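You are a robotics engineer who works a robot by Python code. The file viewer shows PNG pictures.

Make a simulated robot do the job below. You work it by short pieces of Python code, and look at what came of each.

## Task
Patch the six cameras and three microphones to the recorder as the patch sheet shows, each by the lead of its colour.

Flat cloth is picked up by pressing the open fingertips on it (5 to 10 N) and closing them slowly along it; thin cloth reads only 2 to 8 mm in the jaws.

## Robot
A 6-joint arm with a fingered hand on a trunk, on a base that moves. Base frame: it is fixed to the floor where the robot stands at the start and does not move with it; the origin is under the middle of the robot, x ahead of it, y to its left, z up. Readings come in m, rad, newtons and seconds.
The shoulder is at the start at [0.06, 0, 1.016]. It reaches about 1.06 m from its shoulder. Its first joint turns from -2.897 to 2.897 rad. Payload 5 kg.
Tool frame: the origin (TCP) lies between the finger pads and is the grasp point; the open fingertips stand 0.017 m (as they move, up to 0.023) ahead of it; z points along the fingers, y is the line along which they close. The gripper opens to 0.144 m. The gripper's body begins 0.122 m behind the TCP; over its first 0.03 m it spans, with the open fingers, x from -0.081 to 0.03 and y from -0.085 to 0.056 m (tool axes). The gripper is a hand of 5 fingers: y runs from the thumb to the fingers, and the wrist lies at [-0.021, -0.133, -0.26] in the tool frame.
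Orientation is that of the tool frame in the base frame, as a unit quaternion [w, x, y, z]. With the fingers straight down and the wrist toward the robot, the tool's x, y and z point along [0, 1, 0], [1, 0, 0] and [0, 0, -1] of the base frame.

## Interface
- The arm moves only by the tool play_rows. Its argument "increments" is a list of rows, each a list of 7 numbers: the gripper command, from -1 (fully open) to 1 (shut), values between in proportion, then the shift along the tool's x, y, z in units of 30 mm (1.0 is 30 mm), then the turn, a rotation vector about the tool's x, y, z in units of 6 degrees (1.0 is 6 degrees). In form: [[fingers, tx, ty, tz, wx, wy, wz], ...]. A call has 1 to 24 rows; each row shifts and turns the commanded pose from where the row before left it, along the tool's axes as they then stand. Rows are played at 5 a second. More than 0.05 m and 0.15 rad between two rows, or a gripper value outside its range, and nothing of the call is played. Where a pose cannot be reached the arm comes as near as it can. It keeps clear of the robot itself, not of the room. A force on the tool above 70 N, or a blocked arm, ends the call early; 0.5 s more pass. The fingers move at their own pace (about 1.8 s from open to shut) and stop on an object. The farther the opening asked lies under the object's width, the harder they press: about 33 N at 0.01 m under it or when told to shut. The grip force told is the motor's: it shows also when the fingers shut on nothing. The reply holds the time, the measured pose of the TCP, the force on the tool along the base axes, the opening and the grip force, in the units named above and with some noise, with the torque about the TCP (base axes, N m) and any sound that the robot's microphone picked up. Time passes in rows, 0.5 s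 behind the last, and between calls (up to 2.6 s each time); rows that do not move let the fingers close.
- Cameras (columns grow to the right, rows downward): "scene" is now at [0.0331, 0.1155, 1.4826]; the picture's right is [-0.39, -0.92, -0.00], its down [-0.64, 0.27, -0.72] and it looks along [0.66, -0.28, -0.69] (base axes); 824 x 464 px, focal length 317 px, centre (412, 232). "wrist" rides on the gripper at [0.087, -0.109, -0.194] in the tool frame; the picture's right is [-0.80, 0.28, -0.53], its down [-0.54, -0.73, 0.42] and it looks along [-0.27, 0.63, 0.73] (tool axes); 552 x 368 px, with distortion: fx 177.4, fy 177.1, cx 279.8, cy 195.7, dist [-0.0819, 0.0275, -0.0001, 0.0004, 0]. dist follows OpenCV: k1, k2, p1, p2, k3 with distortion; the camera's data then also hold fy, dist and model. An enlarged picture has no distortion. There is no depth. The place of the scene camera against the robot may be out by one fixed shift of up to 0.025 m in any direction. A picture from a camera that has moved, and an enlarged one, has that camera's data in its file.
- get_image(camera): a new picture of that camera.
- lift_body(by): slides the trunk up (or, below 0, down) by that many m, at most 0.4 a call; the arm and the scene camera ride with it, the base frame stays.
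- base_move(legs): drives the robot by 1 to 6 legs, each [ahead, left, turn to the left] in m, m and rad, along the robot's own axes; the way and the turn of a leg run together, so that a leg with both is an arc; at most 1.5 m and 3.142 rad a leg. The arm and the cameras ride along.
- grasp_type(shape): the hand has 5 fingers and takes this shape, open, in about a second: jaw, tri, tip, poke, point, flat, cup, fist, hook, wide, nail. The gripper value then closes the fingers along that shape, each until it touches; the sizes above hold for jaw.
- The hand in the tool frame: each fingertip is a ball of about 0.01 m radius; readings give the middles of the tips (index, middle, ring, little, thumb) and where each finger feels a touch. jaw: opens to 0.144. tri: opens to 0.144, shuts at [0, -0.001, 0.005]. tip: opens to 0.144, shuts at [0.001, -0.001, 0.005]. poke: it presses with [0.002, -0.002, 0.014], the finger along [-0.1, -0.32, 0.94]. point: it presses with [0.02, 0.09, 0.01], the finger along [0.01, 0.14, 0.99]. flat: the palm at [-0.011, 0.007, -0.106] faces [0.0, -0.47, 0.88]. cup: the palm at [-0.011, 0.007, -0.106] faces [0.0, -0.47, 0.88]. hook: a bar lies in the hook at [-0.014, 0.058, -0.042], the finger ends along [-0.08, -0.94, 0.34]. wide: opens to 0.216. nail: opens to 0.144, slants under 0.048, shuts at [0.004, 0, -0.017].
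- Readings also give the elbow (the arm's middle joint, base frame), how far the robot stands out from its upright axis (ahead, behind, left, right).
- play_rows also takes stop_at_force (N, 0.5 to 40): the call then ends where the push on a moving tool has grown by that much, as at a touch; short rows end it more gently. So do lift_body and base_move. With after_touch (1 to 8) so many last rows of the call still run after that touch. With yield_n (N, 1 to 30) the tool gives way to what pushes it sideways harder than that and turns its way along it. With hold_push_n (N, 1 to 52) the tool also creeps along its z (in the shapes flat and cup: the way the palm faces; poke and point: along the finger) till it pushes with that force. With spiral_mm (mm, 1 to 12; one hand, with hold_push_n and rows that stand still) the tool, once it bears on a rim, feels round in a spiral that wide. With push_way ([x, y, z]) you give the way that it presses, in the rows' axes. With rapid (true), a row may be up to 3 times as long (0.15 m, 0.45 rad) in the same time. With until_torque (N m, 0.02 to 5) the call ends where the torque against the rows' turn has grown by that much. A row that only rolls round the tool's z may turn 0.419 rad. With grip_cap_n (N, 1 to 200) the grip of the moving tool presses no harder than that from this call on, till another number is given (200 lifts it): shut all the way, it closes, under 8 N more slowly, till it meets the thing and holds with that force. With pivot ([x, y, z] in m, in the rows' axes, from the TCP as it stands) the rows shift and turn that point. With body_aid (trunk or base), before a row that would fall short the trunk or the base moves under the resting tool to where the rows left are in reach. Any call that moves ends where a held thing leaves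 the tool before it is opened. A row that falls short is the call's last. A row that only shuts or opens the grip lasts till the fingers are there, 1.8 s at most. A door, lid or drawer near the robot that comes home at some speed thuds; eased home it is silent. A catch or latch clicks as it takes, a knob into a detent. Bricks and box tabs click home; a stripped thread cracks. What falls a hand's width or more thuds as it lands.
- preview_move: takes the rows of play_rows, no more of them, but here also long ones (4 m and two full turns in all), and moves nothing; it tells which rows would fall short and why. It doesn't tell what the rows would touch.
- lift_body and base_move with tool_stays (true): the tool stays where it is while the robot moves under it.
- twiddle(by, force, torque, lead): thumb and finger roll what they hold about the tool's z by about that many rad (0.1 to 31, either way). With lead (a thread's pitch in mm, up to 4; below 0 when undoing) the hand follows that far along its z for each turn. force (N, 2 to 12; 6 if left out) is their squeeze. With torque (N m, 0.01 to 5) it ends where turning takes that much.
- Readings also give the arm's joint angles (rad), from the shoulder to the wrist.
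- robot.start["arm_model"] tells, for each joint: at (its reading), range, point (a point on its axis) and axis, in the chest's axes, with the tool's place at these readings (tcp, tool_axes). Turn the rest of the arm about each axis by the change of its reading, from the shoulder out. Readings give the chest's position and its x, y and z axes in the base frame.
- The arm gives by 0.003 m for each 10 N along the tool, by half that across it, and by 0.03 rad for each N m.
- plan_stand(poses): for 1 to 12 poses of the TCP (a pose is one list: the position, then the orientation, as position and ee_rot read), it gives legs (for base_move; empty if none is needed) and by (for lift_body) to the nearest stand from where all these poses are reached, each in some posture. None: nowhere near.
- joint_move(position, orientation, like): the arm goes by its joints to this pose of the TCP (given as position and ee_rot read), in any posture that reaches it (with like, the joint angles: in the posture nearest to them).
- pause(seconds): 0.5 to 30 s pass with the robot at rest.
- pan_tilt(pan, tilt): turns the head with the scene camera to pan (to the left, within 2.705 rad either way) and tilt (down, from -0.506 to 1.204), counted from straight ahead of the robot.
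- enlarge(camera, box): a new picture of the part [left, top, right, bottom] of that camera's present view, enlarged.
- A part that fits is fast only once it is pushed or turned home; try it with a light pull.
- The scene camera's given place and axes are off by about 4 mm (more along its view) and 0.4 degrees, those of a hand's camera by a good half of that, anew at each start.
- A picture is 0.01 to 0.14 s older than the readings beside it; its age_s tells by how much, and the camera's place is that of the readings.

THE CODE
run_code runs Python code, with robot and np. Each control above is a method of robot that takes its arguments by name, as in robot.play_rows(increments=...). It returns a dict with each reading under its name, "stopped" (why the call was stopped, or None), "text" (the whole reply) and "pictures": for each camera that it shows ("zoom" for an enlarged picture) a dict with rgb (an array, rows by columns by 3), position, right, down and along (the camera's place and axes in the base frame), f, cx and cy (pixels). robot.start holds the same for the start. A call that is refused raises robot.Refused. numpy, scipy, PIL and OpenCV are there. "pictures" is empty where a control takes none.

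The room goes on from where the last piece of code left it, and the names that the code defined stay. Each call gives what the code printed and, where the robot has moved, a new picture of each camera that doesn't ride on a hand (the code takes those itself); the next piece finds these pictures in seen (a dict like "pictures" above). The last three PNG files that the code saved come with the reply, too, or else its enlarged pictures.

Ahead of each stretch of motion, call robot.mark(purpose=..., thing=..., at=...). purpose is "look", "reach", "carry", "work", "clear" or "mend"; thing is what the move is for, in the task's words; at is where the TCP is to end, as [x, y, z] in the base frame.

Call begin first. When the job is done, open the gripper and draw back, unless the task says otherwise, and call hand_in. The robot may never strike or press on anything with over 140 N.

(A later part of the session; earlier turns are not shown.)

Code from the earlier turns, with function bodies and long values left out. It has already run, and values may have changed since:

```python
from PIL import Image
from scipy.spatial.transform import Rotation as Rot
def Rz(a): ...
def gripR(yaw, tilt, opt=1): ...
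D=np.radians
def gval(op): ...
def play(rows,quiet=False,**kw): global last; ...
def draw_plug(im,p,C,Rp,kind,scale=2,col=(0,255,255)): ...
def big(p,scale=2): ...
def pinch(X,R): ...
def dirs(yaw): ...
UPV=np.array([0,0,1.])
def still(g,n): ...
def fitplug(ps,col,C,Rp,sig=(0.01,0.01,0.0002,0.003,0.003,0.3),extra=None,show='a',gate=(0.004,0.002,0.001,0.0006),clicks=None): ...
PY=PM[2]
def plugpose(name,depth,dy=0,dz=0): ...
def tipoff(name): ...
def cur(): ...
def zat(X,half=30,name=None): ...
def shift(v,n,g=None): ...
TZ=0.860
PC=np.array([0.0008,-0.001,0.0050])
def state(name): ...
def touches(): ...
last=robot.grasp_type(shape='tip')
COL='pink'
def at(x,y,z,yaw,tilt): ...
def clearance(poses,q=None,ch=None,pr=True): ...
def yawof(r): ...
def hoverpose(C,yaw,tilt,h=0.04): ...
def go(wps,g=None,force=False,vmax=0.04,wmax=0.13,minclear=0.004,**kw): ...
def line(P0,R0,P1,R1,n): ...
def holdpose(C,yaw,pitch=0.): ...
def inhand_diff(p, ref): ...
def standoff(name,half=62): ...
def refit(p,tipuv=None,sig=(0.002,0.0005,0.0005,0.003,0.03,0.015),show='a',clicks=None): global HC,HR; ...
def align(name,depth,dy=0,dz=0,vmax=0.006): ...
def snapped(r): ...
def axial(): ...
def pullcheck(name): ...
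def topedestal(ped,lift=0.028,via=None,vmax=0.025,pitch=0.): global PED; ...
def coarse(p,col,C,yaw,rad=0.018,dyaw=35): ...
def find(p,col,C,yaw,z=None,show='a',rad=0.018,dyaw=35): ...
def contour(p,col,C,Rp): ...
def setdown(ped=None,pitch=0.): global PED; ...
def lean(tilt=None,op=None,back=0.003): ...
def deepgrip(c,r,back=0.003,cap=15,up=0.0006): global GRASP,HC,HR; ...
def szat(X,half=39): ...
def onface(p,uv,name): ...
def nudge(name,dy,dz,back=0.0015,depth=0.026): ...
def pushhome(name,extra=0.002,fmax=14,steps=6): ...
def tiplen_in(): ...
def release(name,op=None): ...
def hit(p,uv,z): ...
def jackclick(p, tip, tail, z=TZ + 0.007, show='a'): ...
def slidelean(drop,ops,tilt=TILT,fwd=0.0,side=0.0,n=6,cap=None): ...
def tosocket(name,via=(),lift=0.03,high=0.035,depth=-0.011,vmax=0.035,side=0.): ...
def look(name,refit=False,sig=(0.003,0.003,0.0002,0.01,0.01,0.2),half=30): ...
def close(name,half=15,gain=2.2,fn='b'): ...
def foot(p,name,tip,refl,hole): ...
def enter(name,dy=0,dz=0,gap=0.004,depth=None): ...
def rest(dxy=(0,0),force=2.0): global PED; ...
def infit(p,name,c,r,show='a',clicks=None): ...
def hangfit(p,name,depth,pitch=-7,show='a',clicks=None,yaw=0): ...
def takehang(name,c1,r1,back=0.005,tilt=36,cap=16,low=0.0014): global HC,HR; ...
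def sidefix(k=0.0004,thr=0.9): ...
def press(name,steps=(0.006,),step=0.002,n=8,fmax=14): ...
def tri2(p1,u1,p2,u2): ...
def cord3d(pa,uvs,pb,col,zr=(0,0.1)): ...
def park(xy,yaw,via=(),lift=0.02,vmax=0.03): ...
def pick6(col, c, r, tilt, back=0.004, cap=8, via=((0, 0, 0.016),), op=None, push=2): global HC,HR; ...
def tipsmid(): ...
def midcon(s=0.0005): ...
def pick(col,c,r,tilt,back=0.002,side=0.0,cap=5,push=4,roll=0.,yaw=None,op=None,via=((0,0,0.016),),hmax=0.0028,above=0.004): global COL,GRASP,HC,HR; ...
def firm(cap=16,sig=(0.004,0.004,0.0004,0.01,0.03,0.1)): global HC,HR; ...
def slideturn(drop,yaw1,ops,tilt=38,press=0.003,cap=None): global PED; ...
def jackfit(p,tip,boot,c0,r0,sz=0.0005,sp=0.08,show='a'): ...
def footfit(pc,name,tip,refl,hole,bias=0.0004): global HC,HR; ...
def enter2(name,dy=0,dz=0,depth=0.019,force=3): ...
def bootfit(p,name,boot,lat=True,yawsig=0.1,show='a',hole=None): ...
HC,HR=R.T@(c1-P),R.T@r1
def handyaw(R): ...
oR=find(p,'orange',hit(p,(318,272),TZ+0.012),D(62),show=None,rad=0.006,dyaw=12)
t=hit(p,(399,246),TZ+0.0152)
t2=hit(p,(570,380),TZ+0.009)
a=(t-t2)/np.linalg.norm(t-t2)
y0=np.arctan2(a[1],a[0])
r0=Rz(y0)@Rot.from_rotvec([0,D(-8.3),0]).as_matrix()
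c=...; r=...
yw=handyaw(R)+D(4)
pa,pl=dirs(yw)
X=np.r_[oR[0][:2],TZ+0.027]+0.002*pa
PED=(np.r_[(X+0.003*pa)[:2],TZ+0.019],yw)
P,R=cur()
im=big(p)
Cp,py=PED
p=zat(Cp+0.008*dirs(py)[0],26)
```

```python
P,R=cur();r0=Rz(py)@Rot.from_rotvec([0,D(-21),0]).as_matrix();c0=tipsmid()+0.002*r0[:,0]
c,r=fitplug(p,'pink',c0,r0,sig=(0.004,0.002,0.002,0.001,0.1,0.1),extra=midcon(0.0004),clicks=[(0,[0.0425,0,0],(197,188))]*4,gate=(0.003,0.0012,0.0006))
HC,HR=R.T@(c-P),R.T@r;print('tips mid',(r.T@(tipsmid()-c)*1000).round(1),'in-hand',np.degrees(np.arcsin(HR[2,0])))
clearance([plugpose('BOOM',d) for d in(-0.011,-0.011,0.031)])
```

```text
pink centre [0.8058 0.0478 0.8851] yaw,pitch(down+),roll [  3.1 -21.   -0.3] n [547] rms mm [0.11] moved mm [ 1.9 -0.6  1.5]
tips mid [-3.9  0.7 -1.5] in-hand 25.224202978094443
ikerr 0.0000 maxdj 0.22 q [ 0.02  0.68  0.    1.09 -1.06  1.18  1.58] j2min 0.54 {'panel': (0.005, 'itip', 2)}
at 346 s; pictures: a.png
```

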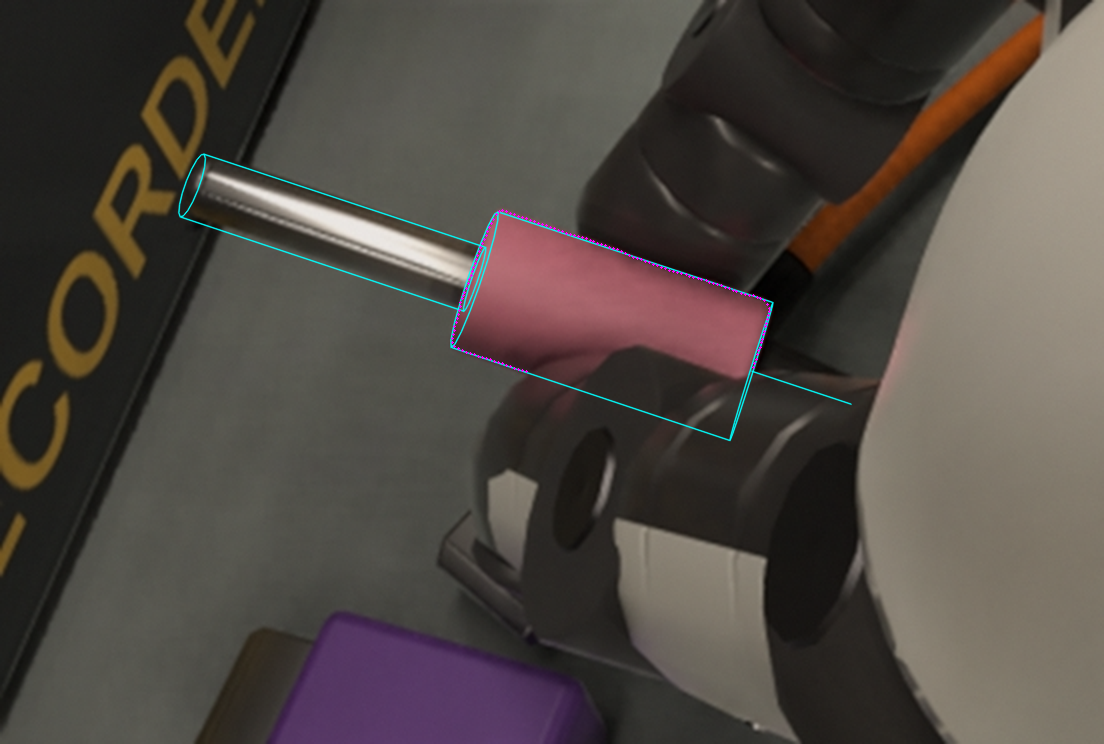

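```python
p,c,r=tosocket('BOOM',lift=0.03,via=[holdpose([0.795,0.01,0.98],D(5),D(-8)),holdpose([0.803,-0.065,1.03],D(5))],high=0.028,vmax=0.03);print(last['finger_force'])
```

```text
ikerr 0.0000 maxdj 0.24 q [ 0.03  0.54  0.    1.31 -1.07  1.1   1.67] j2min 0.42 {'panel': (0.046, 'itip', 11), 'table': (0.029, 'lPIP', 0)}
None
pinch-socket [-58.4  -0.2  -5.1] F [-1.2  0.4 -0.4] T [0.0, -0.01, 0.02] grip 15.2 op 0.0058 tips [0.0013 0.0133 0.006 ] [ 0.0008 -0.0146  0.0043] []
panel fit at BOOM back -0.5 left 1.5 mm, yaw 5.06 deg, corr 0.56
tip-socket mm [-11.2  -1.8  -2.7]
15.2
at 349 s; pictures: scene, c.png, a.png
```

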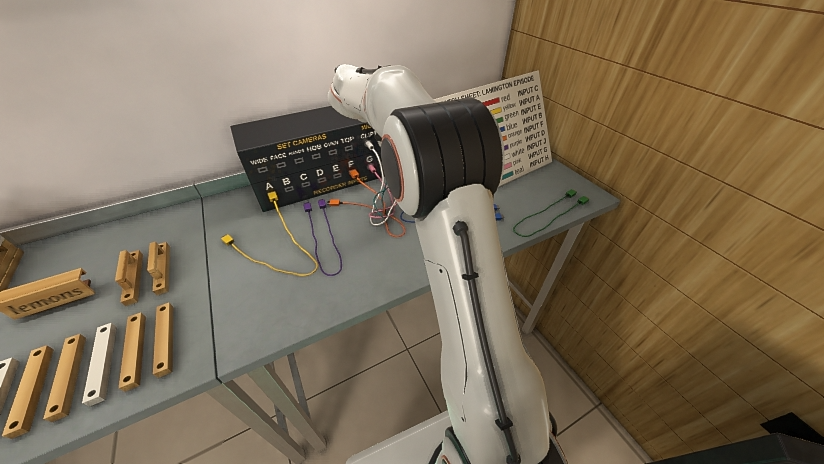

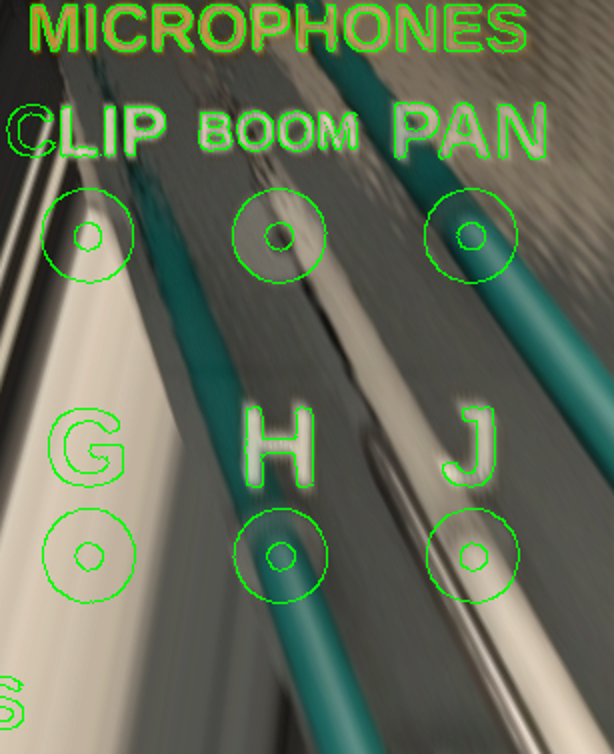

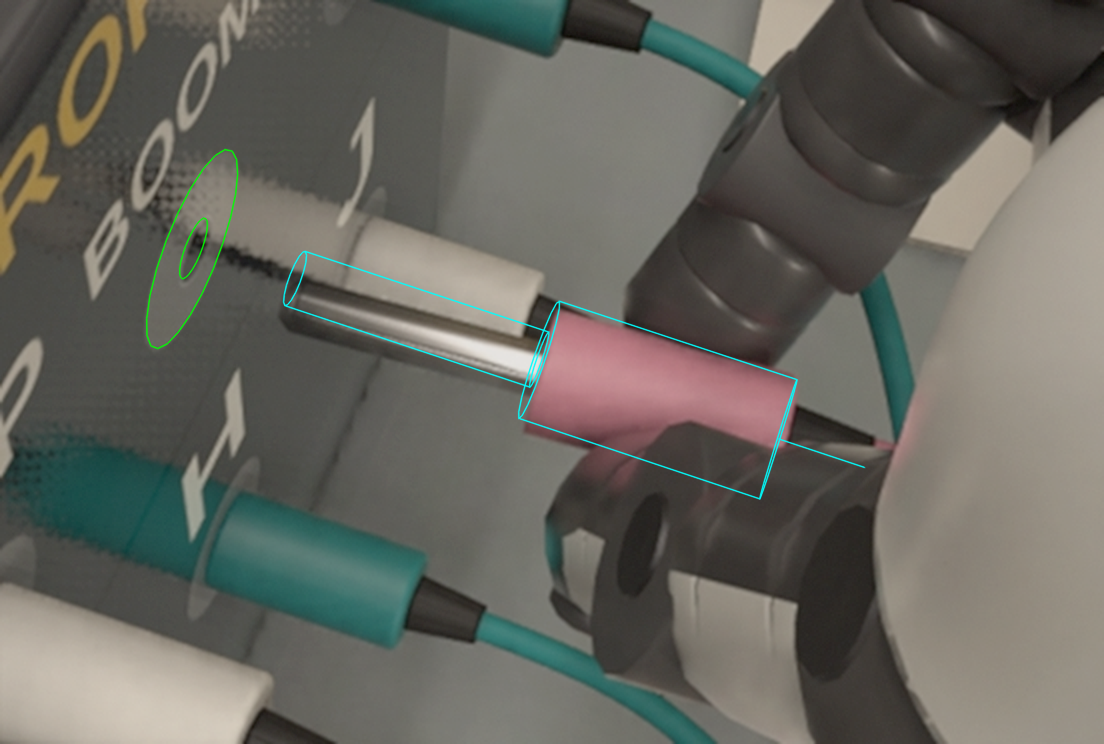

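```python
P,R=cur();c,r=fitplug(p,'pink',P+R@HC,R@HR,sig=(0.002,0.002,0.0008,0.001,0.03,0.1),extra=midcon(0.0005),clicks=[(0,[0.0425,0,0],(291,305))]*6,gate=(0.003,0.0012,0.0006),show='c')
HC,HR=R.T@(c-P),R.T@r;print(tipoff('BOOM'),(r.T@(tipsmid()-c)*1000).round(1))
robot.mark(purpose='work',thing='pink plug into microphone socket BOOM',at=list(map(float,plugpose('BOOM',0.029)[0])))
align('BOOM',-0.0045);state('BOOM');p,c,r=look('BOOM');pc=close('BOOM',gain=1.9)
```

```text
pink centre [ 0.828  -0.142   0.9922] yaw,pitch(down+),roll [ 9.9 -2.2 -0.2] n [497] rms mm [0.13] moved mm [-0.5  0.2 -0.4]
[-11.8479   1.9701  -1.5752] [-3.3  0.4 -1. ]
tip [-4.1 -1.2 -0.4]
pinch-socket [-50.7  -0.3  -1.3] F [-1.   1.   0.4] T [-0.01, -0.01, -0.02] grip 14.9 op 0.0058 tips [0.0013 0.0133 0.006 ] [ 0.0008 -0.0146  0.0043] []
tip-socket mm [-3.9 -0.3  0.4]
at 350 s; pictures: scene, c.png, a.png, b.png
```

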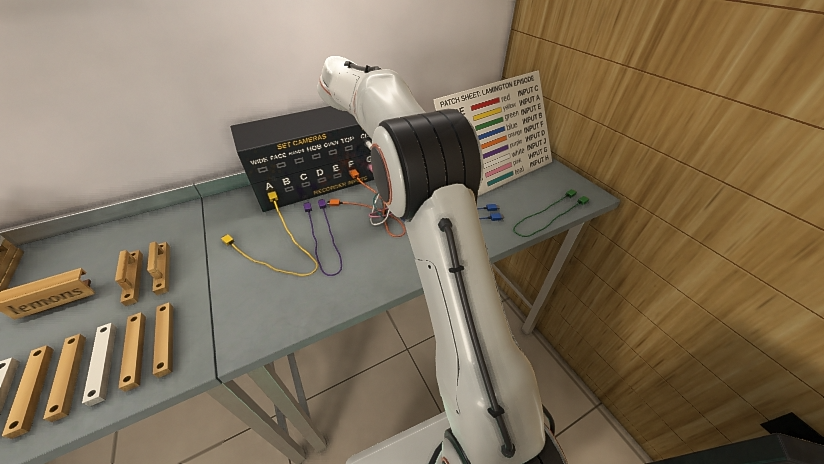

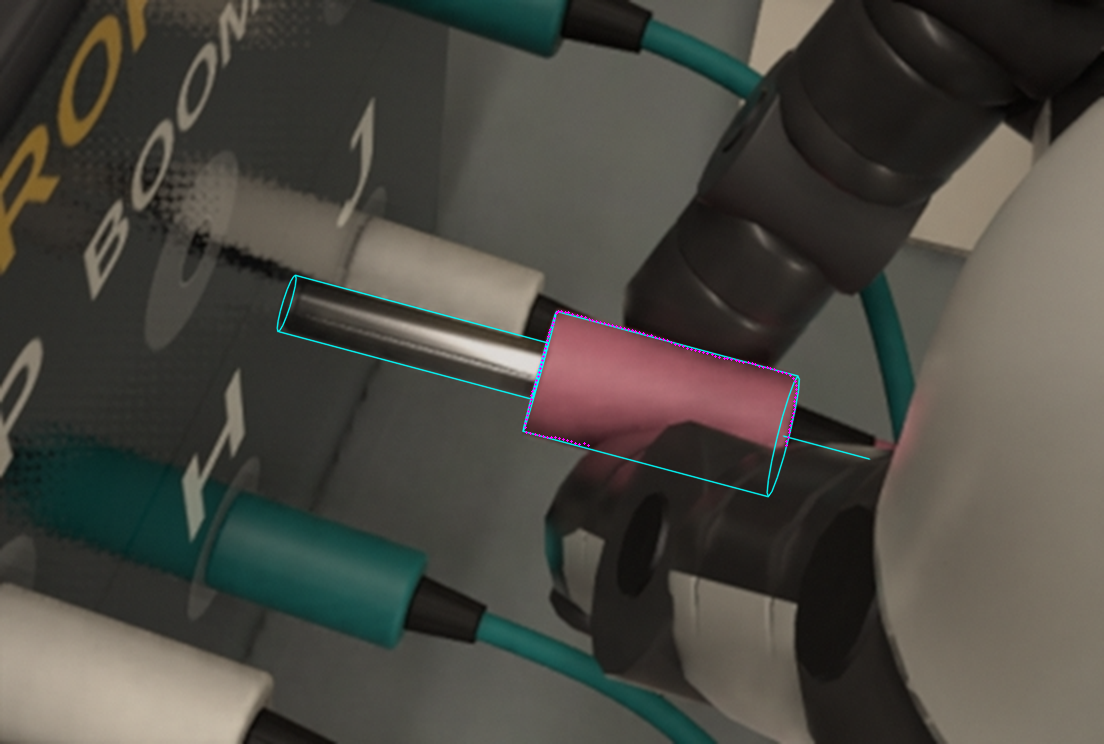

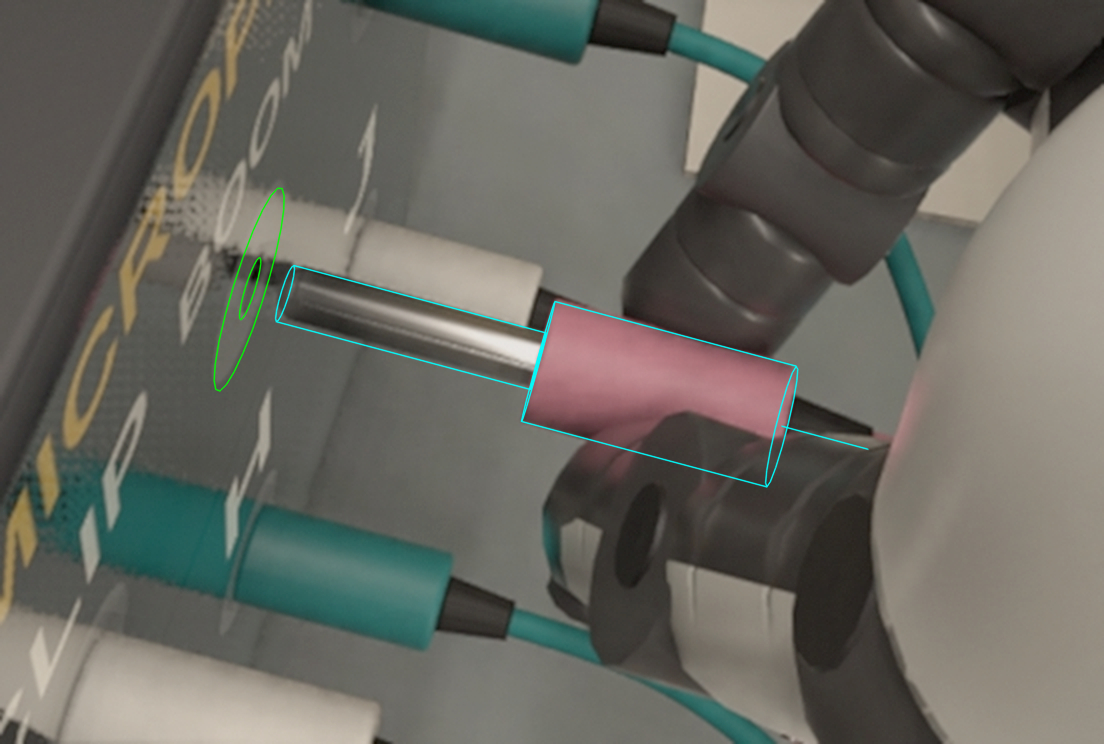

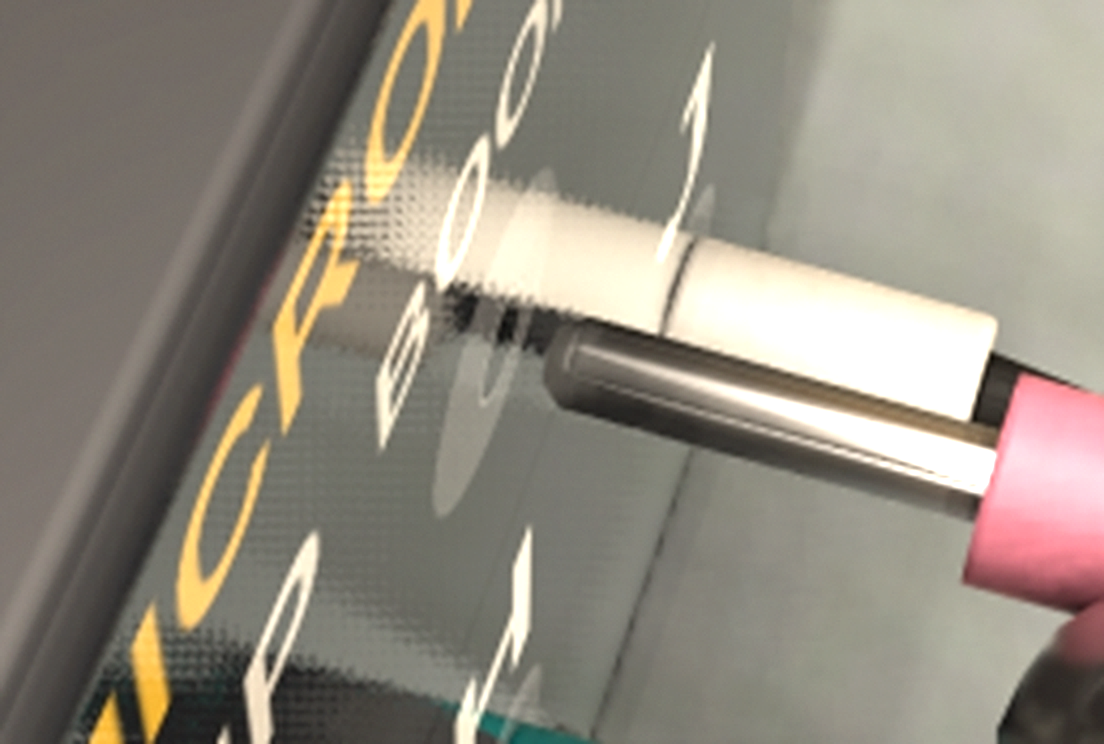

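```python
r_=enter('BOOM',0.0003,-0.0003,gap=0.004,depth=0.018)
if tipoff('BOOM')[0]>6:
    d=0.029-tipoff('BOOM')[0]/1000
    ok=press('BOOM',(min(0.007,d*0.4),min(0.007,d*0.4),0.004))
    if ok: print('holds',pullcheck('BOOM'))
p,c,r=look('BOOM')
```

```text
True [12.6 -0.1 -1.5]
pinch-socket [-34.    0.6  -2.6] F [2.8 0.5 0.1] T [-0.02, -0.01, 0.04] grip 14.6 op 0.0058 tips [0.0013 0.0133 0.006 ] [ 0.0019 -0.015   0.0044] []
pinch-socket [-29.8   1.4  -2.6] F [-3.8 -0.6  0.7] T [0.02, -0.01, -0.02] grip 14.3 op 0.0058 tips [0.0013 0.0133 0.006 ] [ 0.0001 -0.0146  0.0044] []
pinch-socket [-25.3  -0.5  -1.7] F [-11.8  -0.4   1.4] T [-0.01, 0.03, -0.03] grip 14.7 op 0.0058 tips [0.0014 0.0133 0.0058] [-0.0017 -0.0153  0.0039] []
pinch-socket [-20.1  -0.9  -1.2] F [-10.2   0.8   0.9] T [0.0, 0.05, -0.01] grip 15.0 op 0.0054 tips [0.0014 0.0133 0.0058] [-0.0026 -0.0151  0.0039] []
pinch-socket [-19.7  -0.5  -1.6] F [-9.7  0.3  0.8] T [-0.01, 0.04, 0.0] grip 15.1 op 0.0054 tips [0.0018 0.0126 0.0063] [-0.0004 -0.015   0.0046] []
pinch-socket [-17.1  -0.5  -1.8] F [-10.8  -0.    1. ] T [0.01, 0.05, 0.01] grip 14.5 op 0.005 tips [0.0018 0.0126 0.0063] [-0.0004 -0.015   0.0046] []
pinch-socket [-15.3   0.2  -1.1] F [-10.7  -0.5   1.2] T [-0.02, 0.02, 0.06] grip 14.6 op 0.0053 tips [0.0018 0.0126 0.0063] [-0.0004 -0.015   0.0046] ['heard: snap']
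snap
pinch-socket [-16.8   0.7  -1.7] F [ 3.1 -0.2 -0.5] T [0.01, -0.05, 0.05] grip 15.0 op 0.0053 tips [0.0018 0.0126 0.0063] [-0.0001 -0.0152  0.0038] []
holds True
tip-socket mm [29.1  0.5  0.1]
at 357 s; pictures: scene, a.png
```

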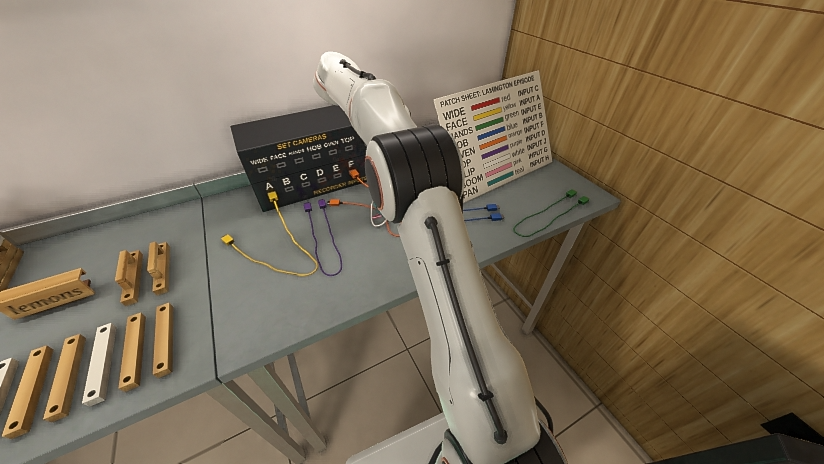

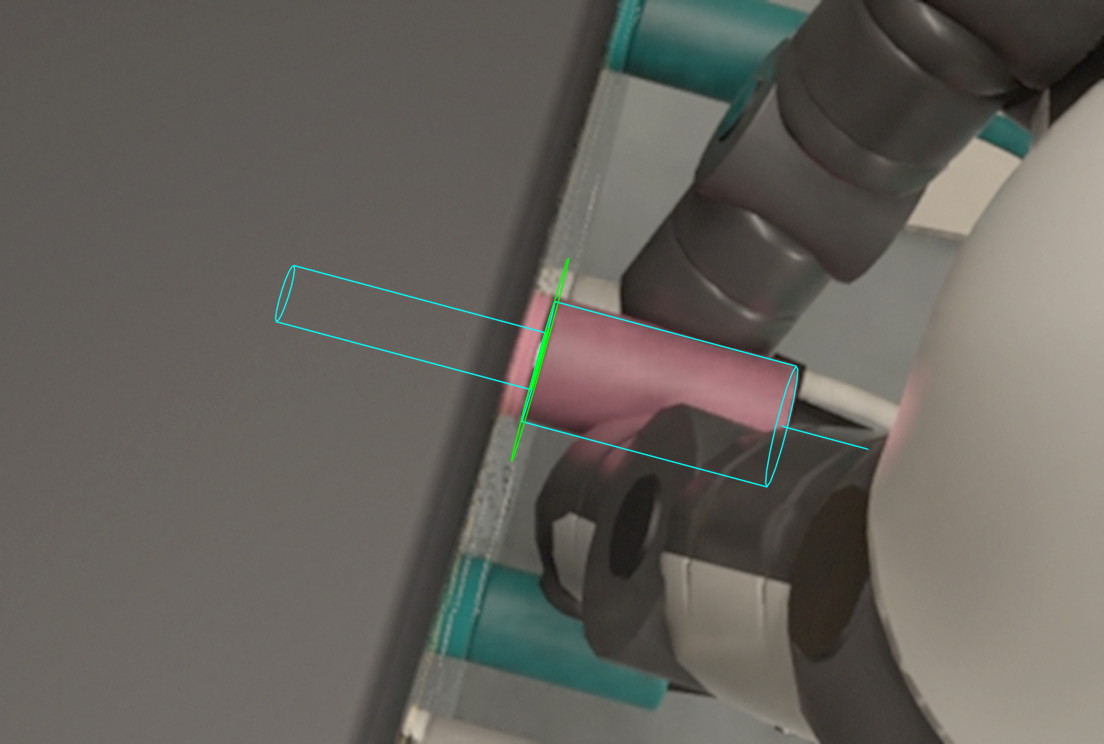

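```python
s=szat(oR[0],22);oR=find(s,'orange',oR[0],D(63),show=None,rad=0.012)
puR=find(s,'purple',np.array([0.82,0.087,0]),0.,show=None,rad=0.01);s=szat(np.array([0.82,0.12,TZ]),22);puL=find(s,'purple',np.array([0.82,0.129,0]),0.,show=None,rad=0.01)
w=release('BOOM');hv=hoverpose(oR[0],yawof(oR[1]),D(6),0.035)
robot.mark(purpose='reach',thing='orange lead, free plug',at=list(map(float,hv[0])))
r_=go([w,at(0.815,-0.08,1.045,10,20),at(0.785,0.01,0.985,38,12),hv],g=gval(0.026),quiet=True);print(last['ft_force'])
p=zat(oR[0],40);c,r=find(p,'orange',oR[0],yawof(oR[1]),rad=0.006,dyaw=10)
```

```text
coarse score 0.94 moved mm [4.5 2.2 0. ]
orange centre [0.8059 0.0508 0.866 ] yaw,pitch(down+),roll [66.1  0.   0. ] n [561] rms mm [0.16] moved mm [ 0.1 -0.4 -0. ]
   coarse score 0.81 moved mm [-6.  -0.7  0. ]
purple centre [0.8142 0.0864 0.866 ] yaw,pitch(down+),roll [-1.4  0.   0. ] n [387] rms mm [0.14] moved mm [0.1 0.  0. ]
   coarse score 0.83 moved mm [-4.4 -0.6  0. ]
purple centre [0.8154 0.1284 0.866 ] yaw,pitch(down+),roll [-2.1  0.  -0. ] n [490] rms mm [0.09] moved mm [-0.1  0.   0. ]
ikerr 0.0000 maxdj 0.13 q [-0.09  0.5   0.    1.51 -0.59  0.64  0.68] j2min 0.43 {'panel': (0.013, 'ttip', 0), 'table': (0.055, 'iDIP', 11)}
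[0.0, 0.8, -1.3]
   coarse score 0.98 moved mm [-0.5 -1.3  0. ]
orange centre [0.8057 0.0498 0.866 ] yaw,pitch(down+),roll [66.4 -0.   0. ] n [399] rms mm [0.19] moved mm [ 0.5 -0.2  0. ]
at 361 s; pictures: scene, a.png
```

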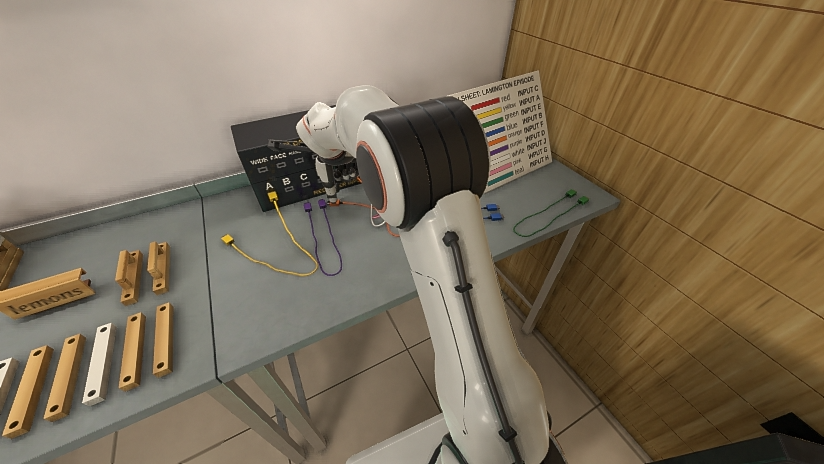

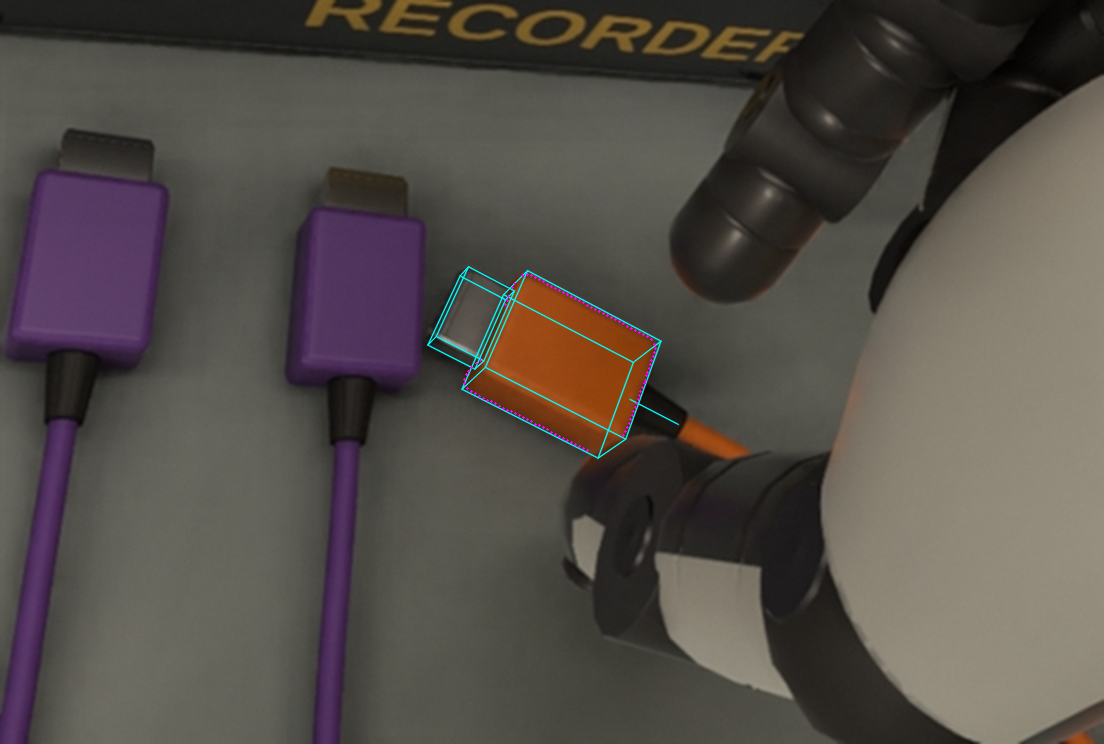

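```python
pick('orange',c,r,D(6),back=0.001,cap=6,push=3)
Cpk=park([0.705,0.04],D(88),lift=0.014)
def letgo(op=0.028,up=0.03):
    P,R=cur();robot.mark(purpose='clear',thing=COL+' plug laid down',at=list(map(float,P+up*UPV)))
    play(still(gval(op),1),quiet=True);return (P+up*UPV,R)
w=letgo()
hv=hoverpose(puR[0],yawof(puR[1]),D(36),0.035)
robot.mark(purpose='reach',thing='purple lead, right plug',at=list(map(float,hv[0])))
r_=go([w,at(0.745,0.07,0.93,35,12),hv],g=gval(0.026),quiet=True);print(last['ft_force'])
p=zat((puR[0]+puL[0])/2,55);puR=find(p,'purple',puR[0],yawof(puR[1]),rad=0.006,dyaw=10);puL=find(p,'purple',puL[0],yawof(puL[1]),rad=0.006,dyaw=10,show='b')
```

```text
ikerr 0.0000 maxdj 0.03 q [-0.09  0.57  0.    1.49 -0.61  0.6   0.72] j2min 0.51 {'panel': (0.007, 'iPIP', 2), 'table': (0.025, 'iDIP', 3)}
   tips [[0.8255, 0.0372, 0.8713], [0.782, 0.0562, 0.8736]] touch [(4, [0.7767, 0.0511, 0.8595])]
   pinch height 0.0126 xy error [-2.  -1.3]
   tips [[0.8197, 0.0402, 0.8713], [0.7856, 0.0544, 0.8728]] touch [(0, [0.8166, 0.0438, 0.8677]), (4, [0.7932, 0.0497, 0.8715])]
   grip 5.8 [0.0002, 0.0166, 0.0059] [-0.0006, -0.0203, 0.0043]
orange centre [0.8046 0.0512 0.8666] yaw,pitch(down+),roll [66.2  0.9  0.6] n [439] rms mm [0.46] moved mm [0.8 1.6 0.5]
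   tips mid in plug [-4.2  1.   5.6]
ikerr 0.0000 maxdj 0.34 q [ 0.03  0.32  0.    1.87  0.21  0.36 -0.29] j2min 0.30 {'panel': (0.01, 'iPIP', 0), 'table': (0.025, 'iDIP', 5)}
None [1.2, -0.3, -0.4]
   tips [[0.7236, 0.0373, 0.874], [0.688, 0.0379, 0.876]] touch [(0, [0.7166, 0.0378, 0.8739]), (4, [0.6966, 0.038, 0.8747])]
   down True [0.705  0.0402 0.8678]
ikerr 0.0000 maxdj 0.39 q [-0.39  0.61  0.    1.49 -1.36  1.25  2.4 ] j2min 0.28 {'panel': (0.055, 'ttip', 15), 'table': (0.037, 'iDIP', 0)}
[-0.3, 0.6, -1.4]
   coarse score 0.69 moved mm [ 0.5 -0.1  0. ]
purple centre [0.8145 0.0859 0.866 ] yaw,pitch(down+),roll [-1.7 -0.  -0. ] n [218] rms mm [0.23] moved mm [-0.1 -0.4 -0. ]
   coarse score 0.81 moved mm [ 0.1 -0.7  0. ]
purple centre [0.8158 0.1276 0.866 ] yaw,pitch(down+),roll [-0.2  0.  -0. ] n [231] rms mm [0.3] moved mm [ 0.3 -0.2 -0. ]
at 373 s; pictures: scene, a.png, b.png
```

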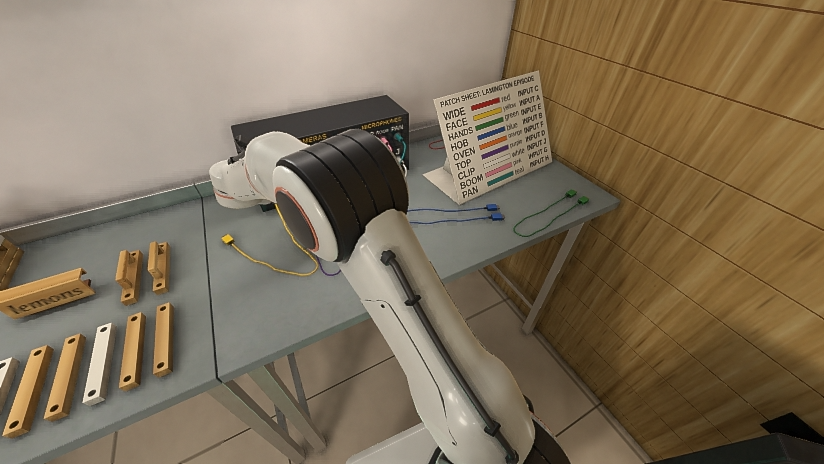

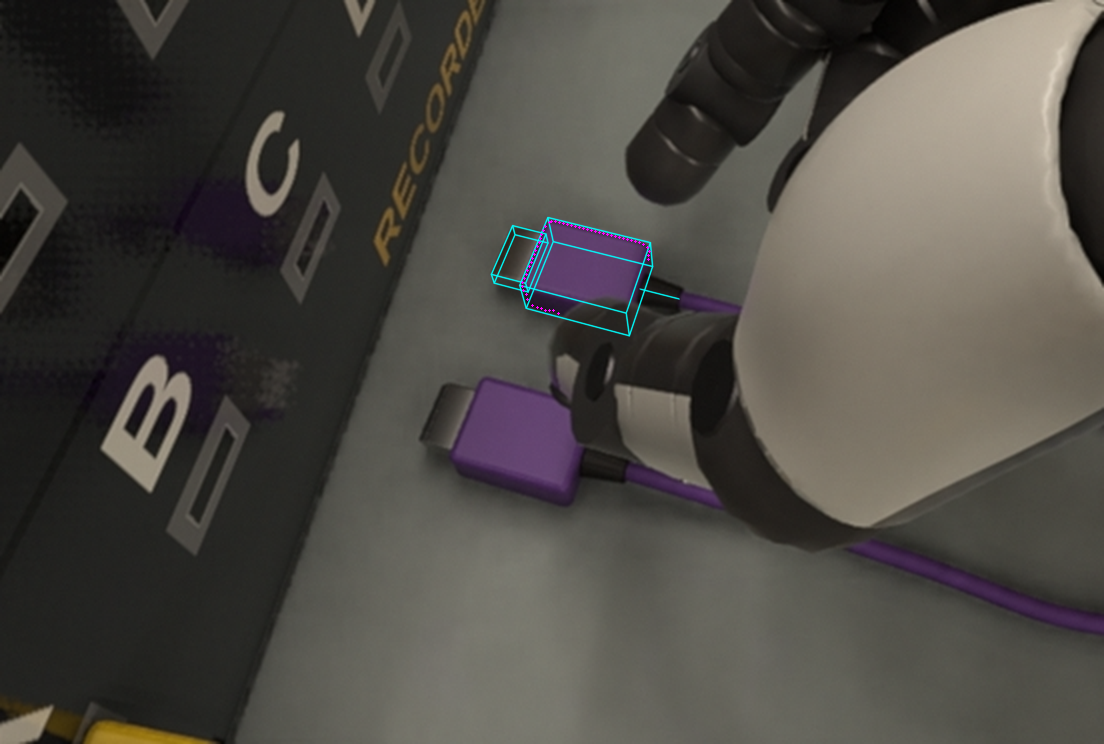

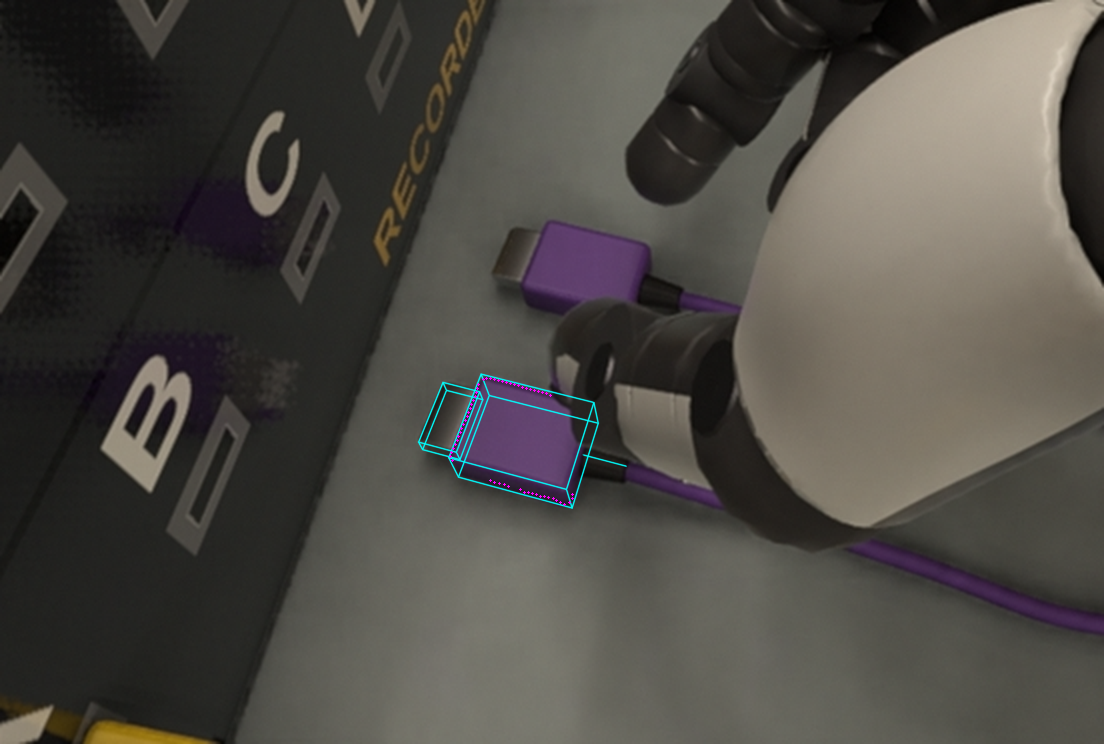

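```python
pick('purple',puR[0],puR[1],D(36),back=0.004,side=-0.001,cap=6,op=0.024)
p=topedestal(puL,lift=0.018,vmax=0.02);print(last['ft_force'],last['fingertips'][0],last['fingertips'][4])
```

```text
ikerr 0.0000 maxdj 0.02 q [-0.36  0.68  0.    1.46 -1.37  1.2   2.44] j2min 0.63 {'panel': (0.041, 'ttip', 3), 'table': (0.023, 'iDIP', 3)}
   tips [[0.8107, 0.0621, 0.8725], [0.8105, 0.1075, 0.875]] touch [(4, [0.8114, 0.1115, 0.8615])]
   pinch height 0.0144 xy error [1.1 0.3]
   tips [[0.8108, 0.0661, 0.873], [0.8112, 0.1022, 0.876]] touch [(0, [0.8111, 0.0738, 0.8715]), (4, [0.8116, 0.0967, 0.8675])]
   grip 6.2 [0.0004, 0.0178, 0.0057] [0.0016, -0.0183, 0.0032]
purple centre [0.8156 0.0838 0.8659] yaw,pitch(down+),roll [-0.6 -1.4  0.4] n [408] rms mm [0.32] moved mm [ 1.2 -2.  -0.1]
   tips mid in plug [-4.9  0.9  9.1]
ikerr 0.0000 maxdj 0.04 q [-0.42  0.71  0.    1.36 -1.34  1.31  2.34] j2min 0.66 {'panel': (0.037, 'ttip', 4), 'table': (0.027, 'iDIP', 0)}
t 379.2 | position [0.8089, 0.1279, 0.8922] | ee_rot [0.008, 0.955, -0.008, 0.297] | ft_force [-0.1, -0.6, -0.4] | ft_torque [0.01, -0.03, 0.0] | opening 0.0143 | finger_force 2.7 | joint angles [-0.428, 0.717, 0.0, 1.353, -1.346, 1.314, 2.337]
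   > touch: [[-0.0011, 0.0098, 0.0077], -, -, -, [-0.0018, -0.0103, 0.0068]]
   > joints allow a turn about the tool's z of: [1.745, -1.571]
   tips [0.0004, 0.0178, 0.0057] [-0.0002, -0.0192, 0.0037] stopped: None
   tips [[0.8121, 0.11, 0.8879], [0.8112, 0.147, 0.8888]] touch [(0, [0.8122, 0.118, 0.8853]), (4, [0.8115, 0.1381, 0.8855])]
   over pedestal by mm [ 0.5 -0.4  2.4]
[-0.1, -0.6, -0.4] [0.0004, 0.0178, 0.0057] [-0.0002, -0.0192, 0.0037]
at 379 s; pictures: scene, a.png
```

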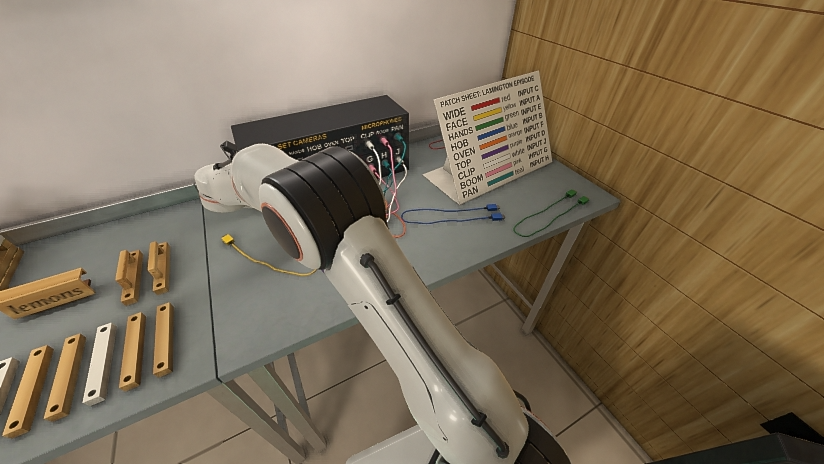

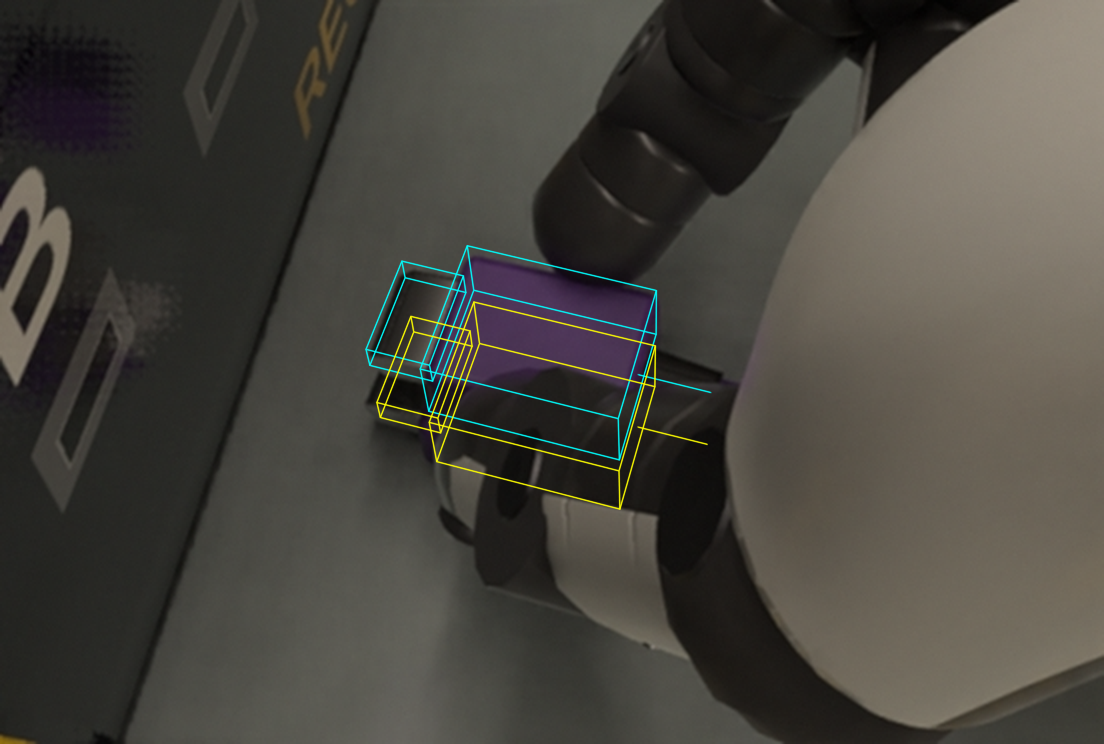

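```python
def slidedown(cap=1.5,extra=0.0015,dxy=(0,0),fmax=10):
    global PED
    Cp,py=PED;pa,pl=dirs(py);P,R=cur();h=(tipsmid()-Cp)[2];Cp=Cp+pa*dxy[0]+pl*dxy[1];PED=(Cp,py);e=Cp-(P+R@HC);gap=-e[2];e[2]=0
    robot.mark(purpose='work',thing=COL+' plug, deeper grip',at=list(map(float,P-UPV*h)))
    play(shift(e*(np.linalg.norm(e)>0.0012)-UPV*(gap+0.0003),1),quiet=True)
    r_=play(shift(-UPV*(h-gap+extra),4),grip_cap_n=cap,stop_at_force=fmax,quiet=True);touches()
    print('   stopped',bool(r_['stopped']),'F',last['ft_force'],'grip',last['finger_force'],'tips above axis mm %.1f'%((tipsmid()-Cp)[2]*1000))
    return (tipsmid()-Cp)[2]
h=slidedown(dxy=(0.001,0))
p=zat(PED[0],26);Image.fromarray(np.clip(255*(big(p)/255.)**0.7,0,255).astype(np.uint8)).save('a.png')
```

```text
tips [[0.8101, 0.1096, 0.8788], [0.8106, 0.1467, 0.8801]] touch [(0, [0.8107, 0.1164, 0.8792]), (4, [0.8108, 0.1369, 0.8775])]
   stopped False F [0.5, 0.2, 2.0] grip 1.6 tips above axis mm 1.4
at 381 s; pictures: scene, a.png
```

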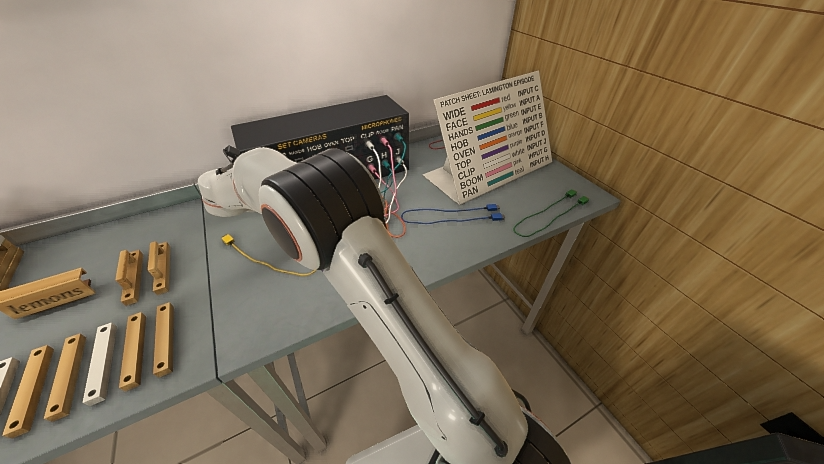

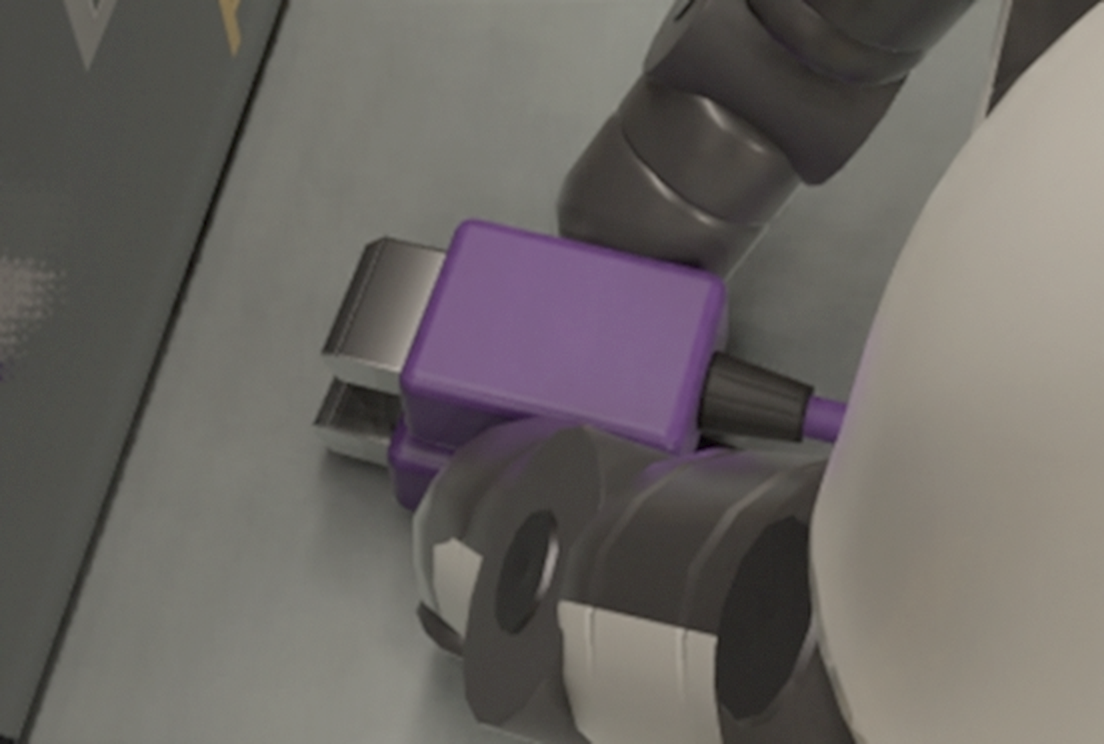

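```python
def firm(cap=16,sig=(0.004,0.004,0.0004,0.01,0.02,0.1),down=0.):
    global HC,HR
    Cp,py=PED;P,R=cur();c0=P+R@HC;c0[2]=Cp[2];m=tipsmid();pa,pl=dirs(py);c0=m+pa*np.clip((c0-m)@pa,-0.002,0.007);c0[2]=Cp[2]
    if down: play(shift(-UPV*down,1),quiet=True)
    play(still(1,2),grip_cap_n=cap,quiet=True);print('   grip',last['finger_force'],'F',last['ft_force'])
    p=zat(Cp+0.006*pa,26);c,r=fitplug(p,COL,c0,Rz(py),sig=sig,extra=midcon(0.0007),gate=(0.003,0.0015,0.0007),show='b')
    P,R=cur();HC,HR=R.T@(c-P),R.T@r;print('   tips mid in plug',(r.T@(tipsmid()-c)*1000).round(1),'in-hand tilt',np.degrees(np.arcsin(HR[2,0])).round(1));return p,c,r
p,c,r=firm(down=0.0012)
def tosock2(name,**kw):
    p,c,r=tosocket(name,**kw);print('grip',last['finger_force'])
    c,r=refit(p,sig=(0.002,0.001,0.0004,0.04,0.02,0.1),show='b');print(tipoff(name).round(1),Rot.from_matrix(Rz(PY).T@r).as_euler('ZYX',degrees=True).round(1));return p,c,r
p,c,r=tosock2('D',lift=0.016,high=0.002,depth=-0.011,vmax=0.025)
```

```text
grip 15.9 F [0.9, 0.6, 3.9]
purple centre [0.8156 0.1283 0.8777] yaw,pitch(down+),roll [ 1.3 -2.5  0.1] n [593] rms mm [0.17] moved mm [ 0.  -0.2 -0.3]
   tips mid in plug [-4.9  0.6 -0.5] in-hand tilt 32.1
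ikerr 0.0000 maxdj 0.05 q [-0.31  0.65  0.    1.39 -1.29  1.19  2.2 ] j2min 0.61 {'panel': (0.028, 'ttip', 5), 'table': (0.032, 'iDIP', 0)}
None
pinch-socket [-38.1   0.7  -2.3] F [-0.2  0.9 -0.3] T [-0.04, 0.04, -0.01] grip 7.0 op 0.0133 tips [0.0012 0.0181 0.0057] [ 0.     -0.0185  0.0045] []
panel fit at D back 0.7 left 0.4 mm, yaw 5.08 deg, corr 0.77
tip-socket mm [-12.1  -0.6  -0.6]
grip 7.0
purple centre [0.8305 0.0644 0.9149] yaw,pitch(down+),roll [ 7.1 -0.5  1.1] n [551] rms mm [0.16] moved mm [-0.2 -0.  -0.3]
[-12.4   0.2  -0.6] [ 2.  -0.5  1.1]
at 385 s; pictures: scene, c.png, a.png, b.png
```

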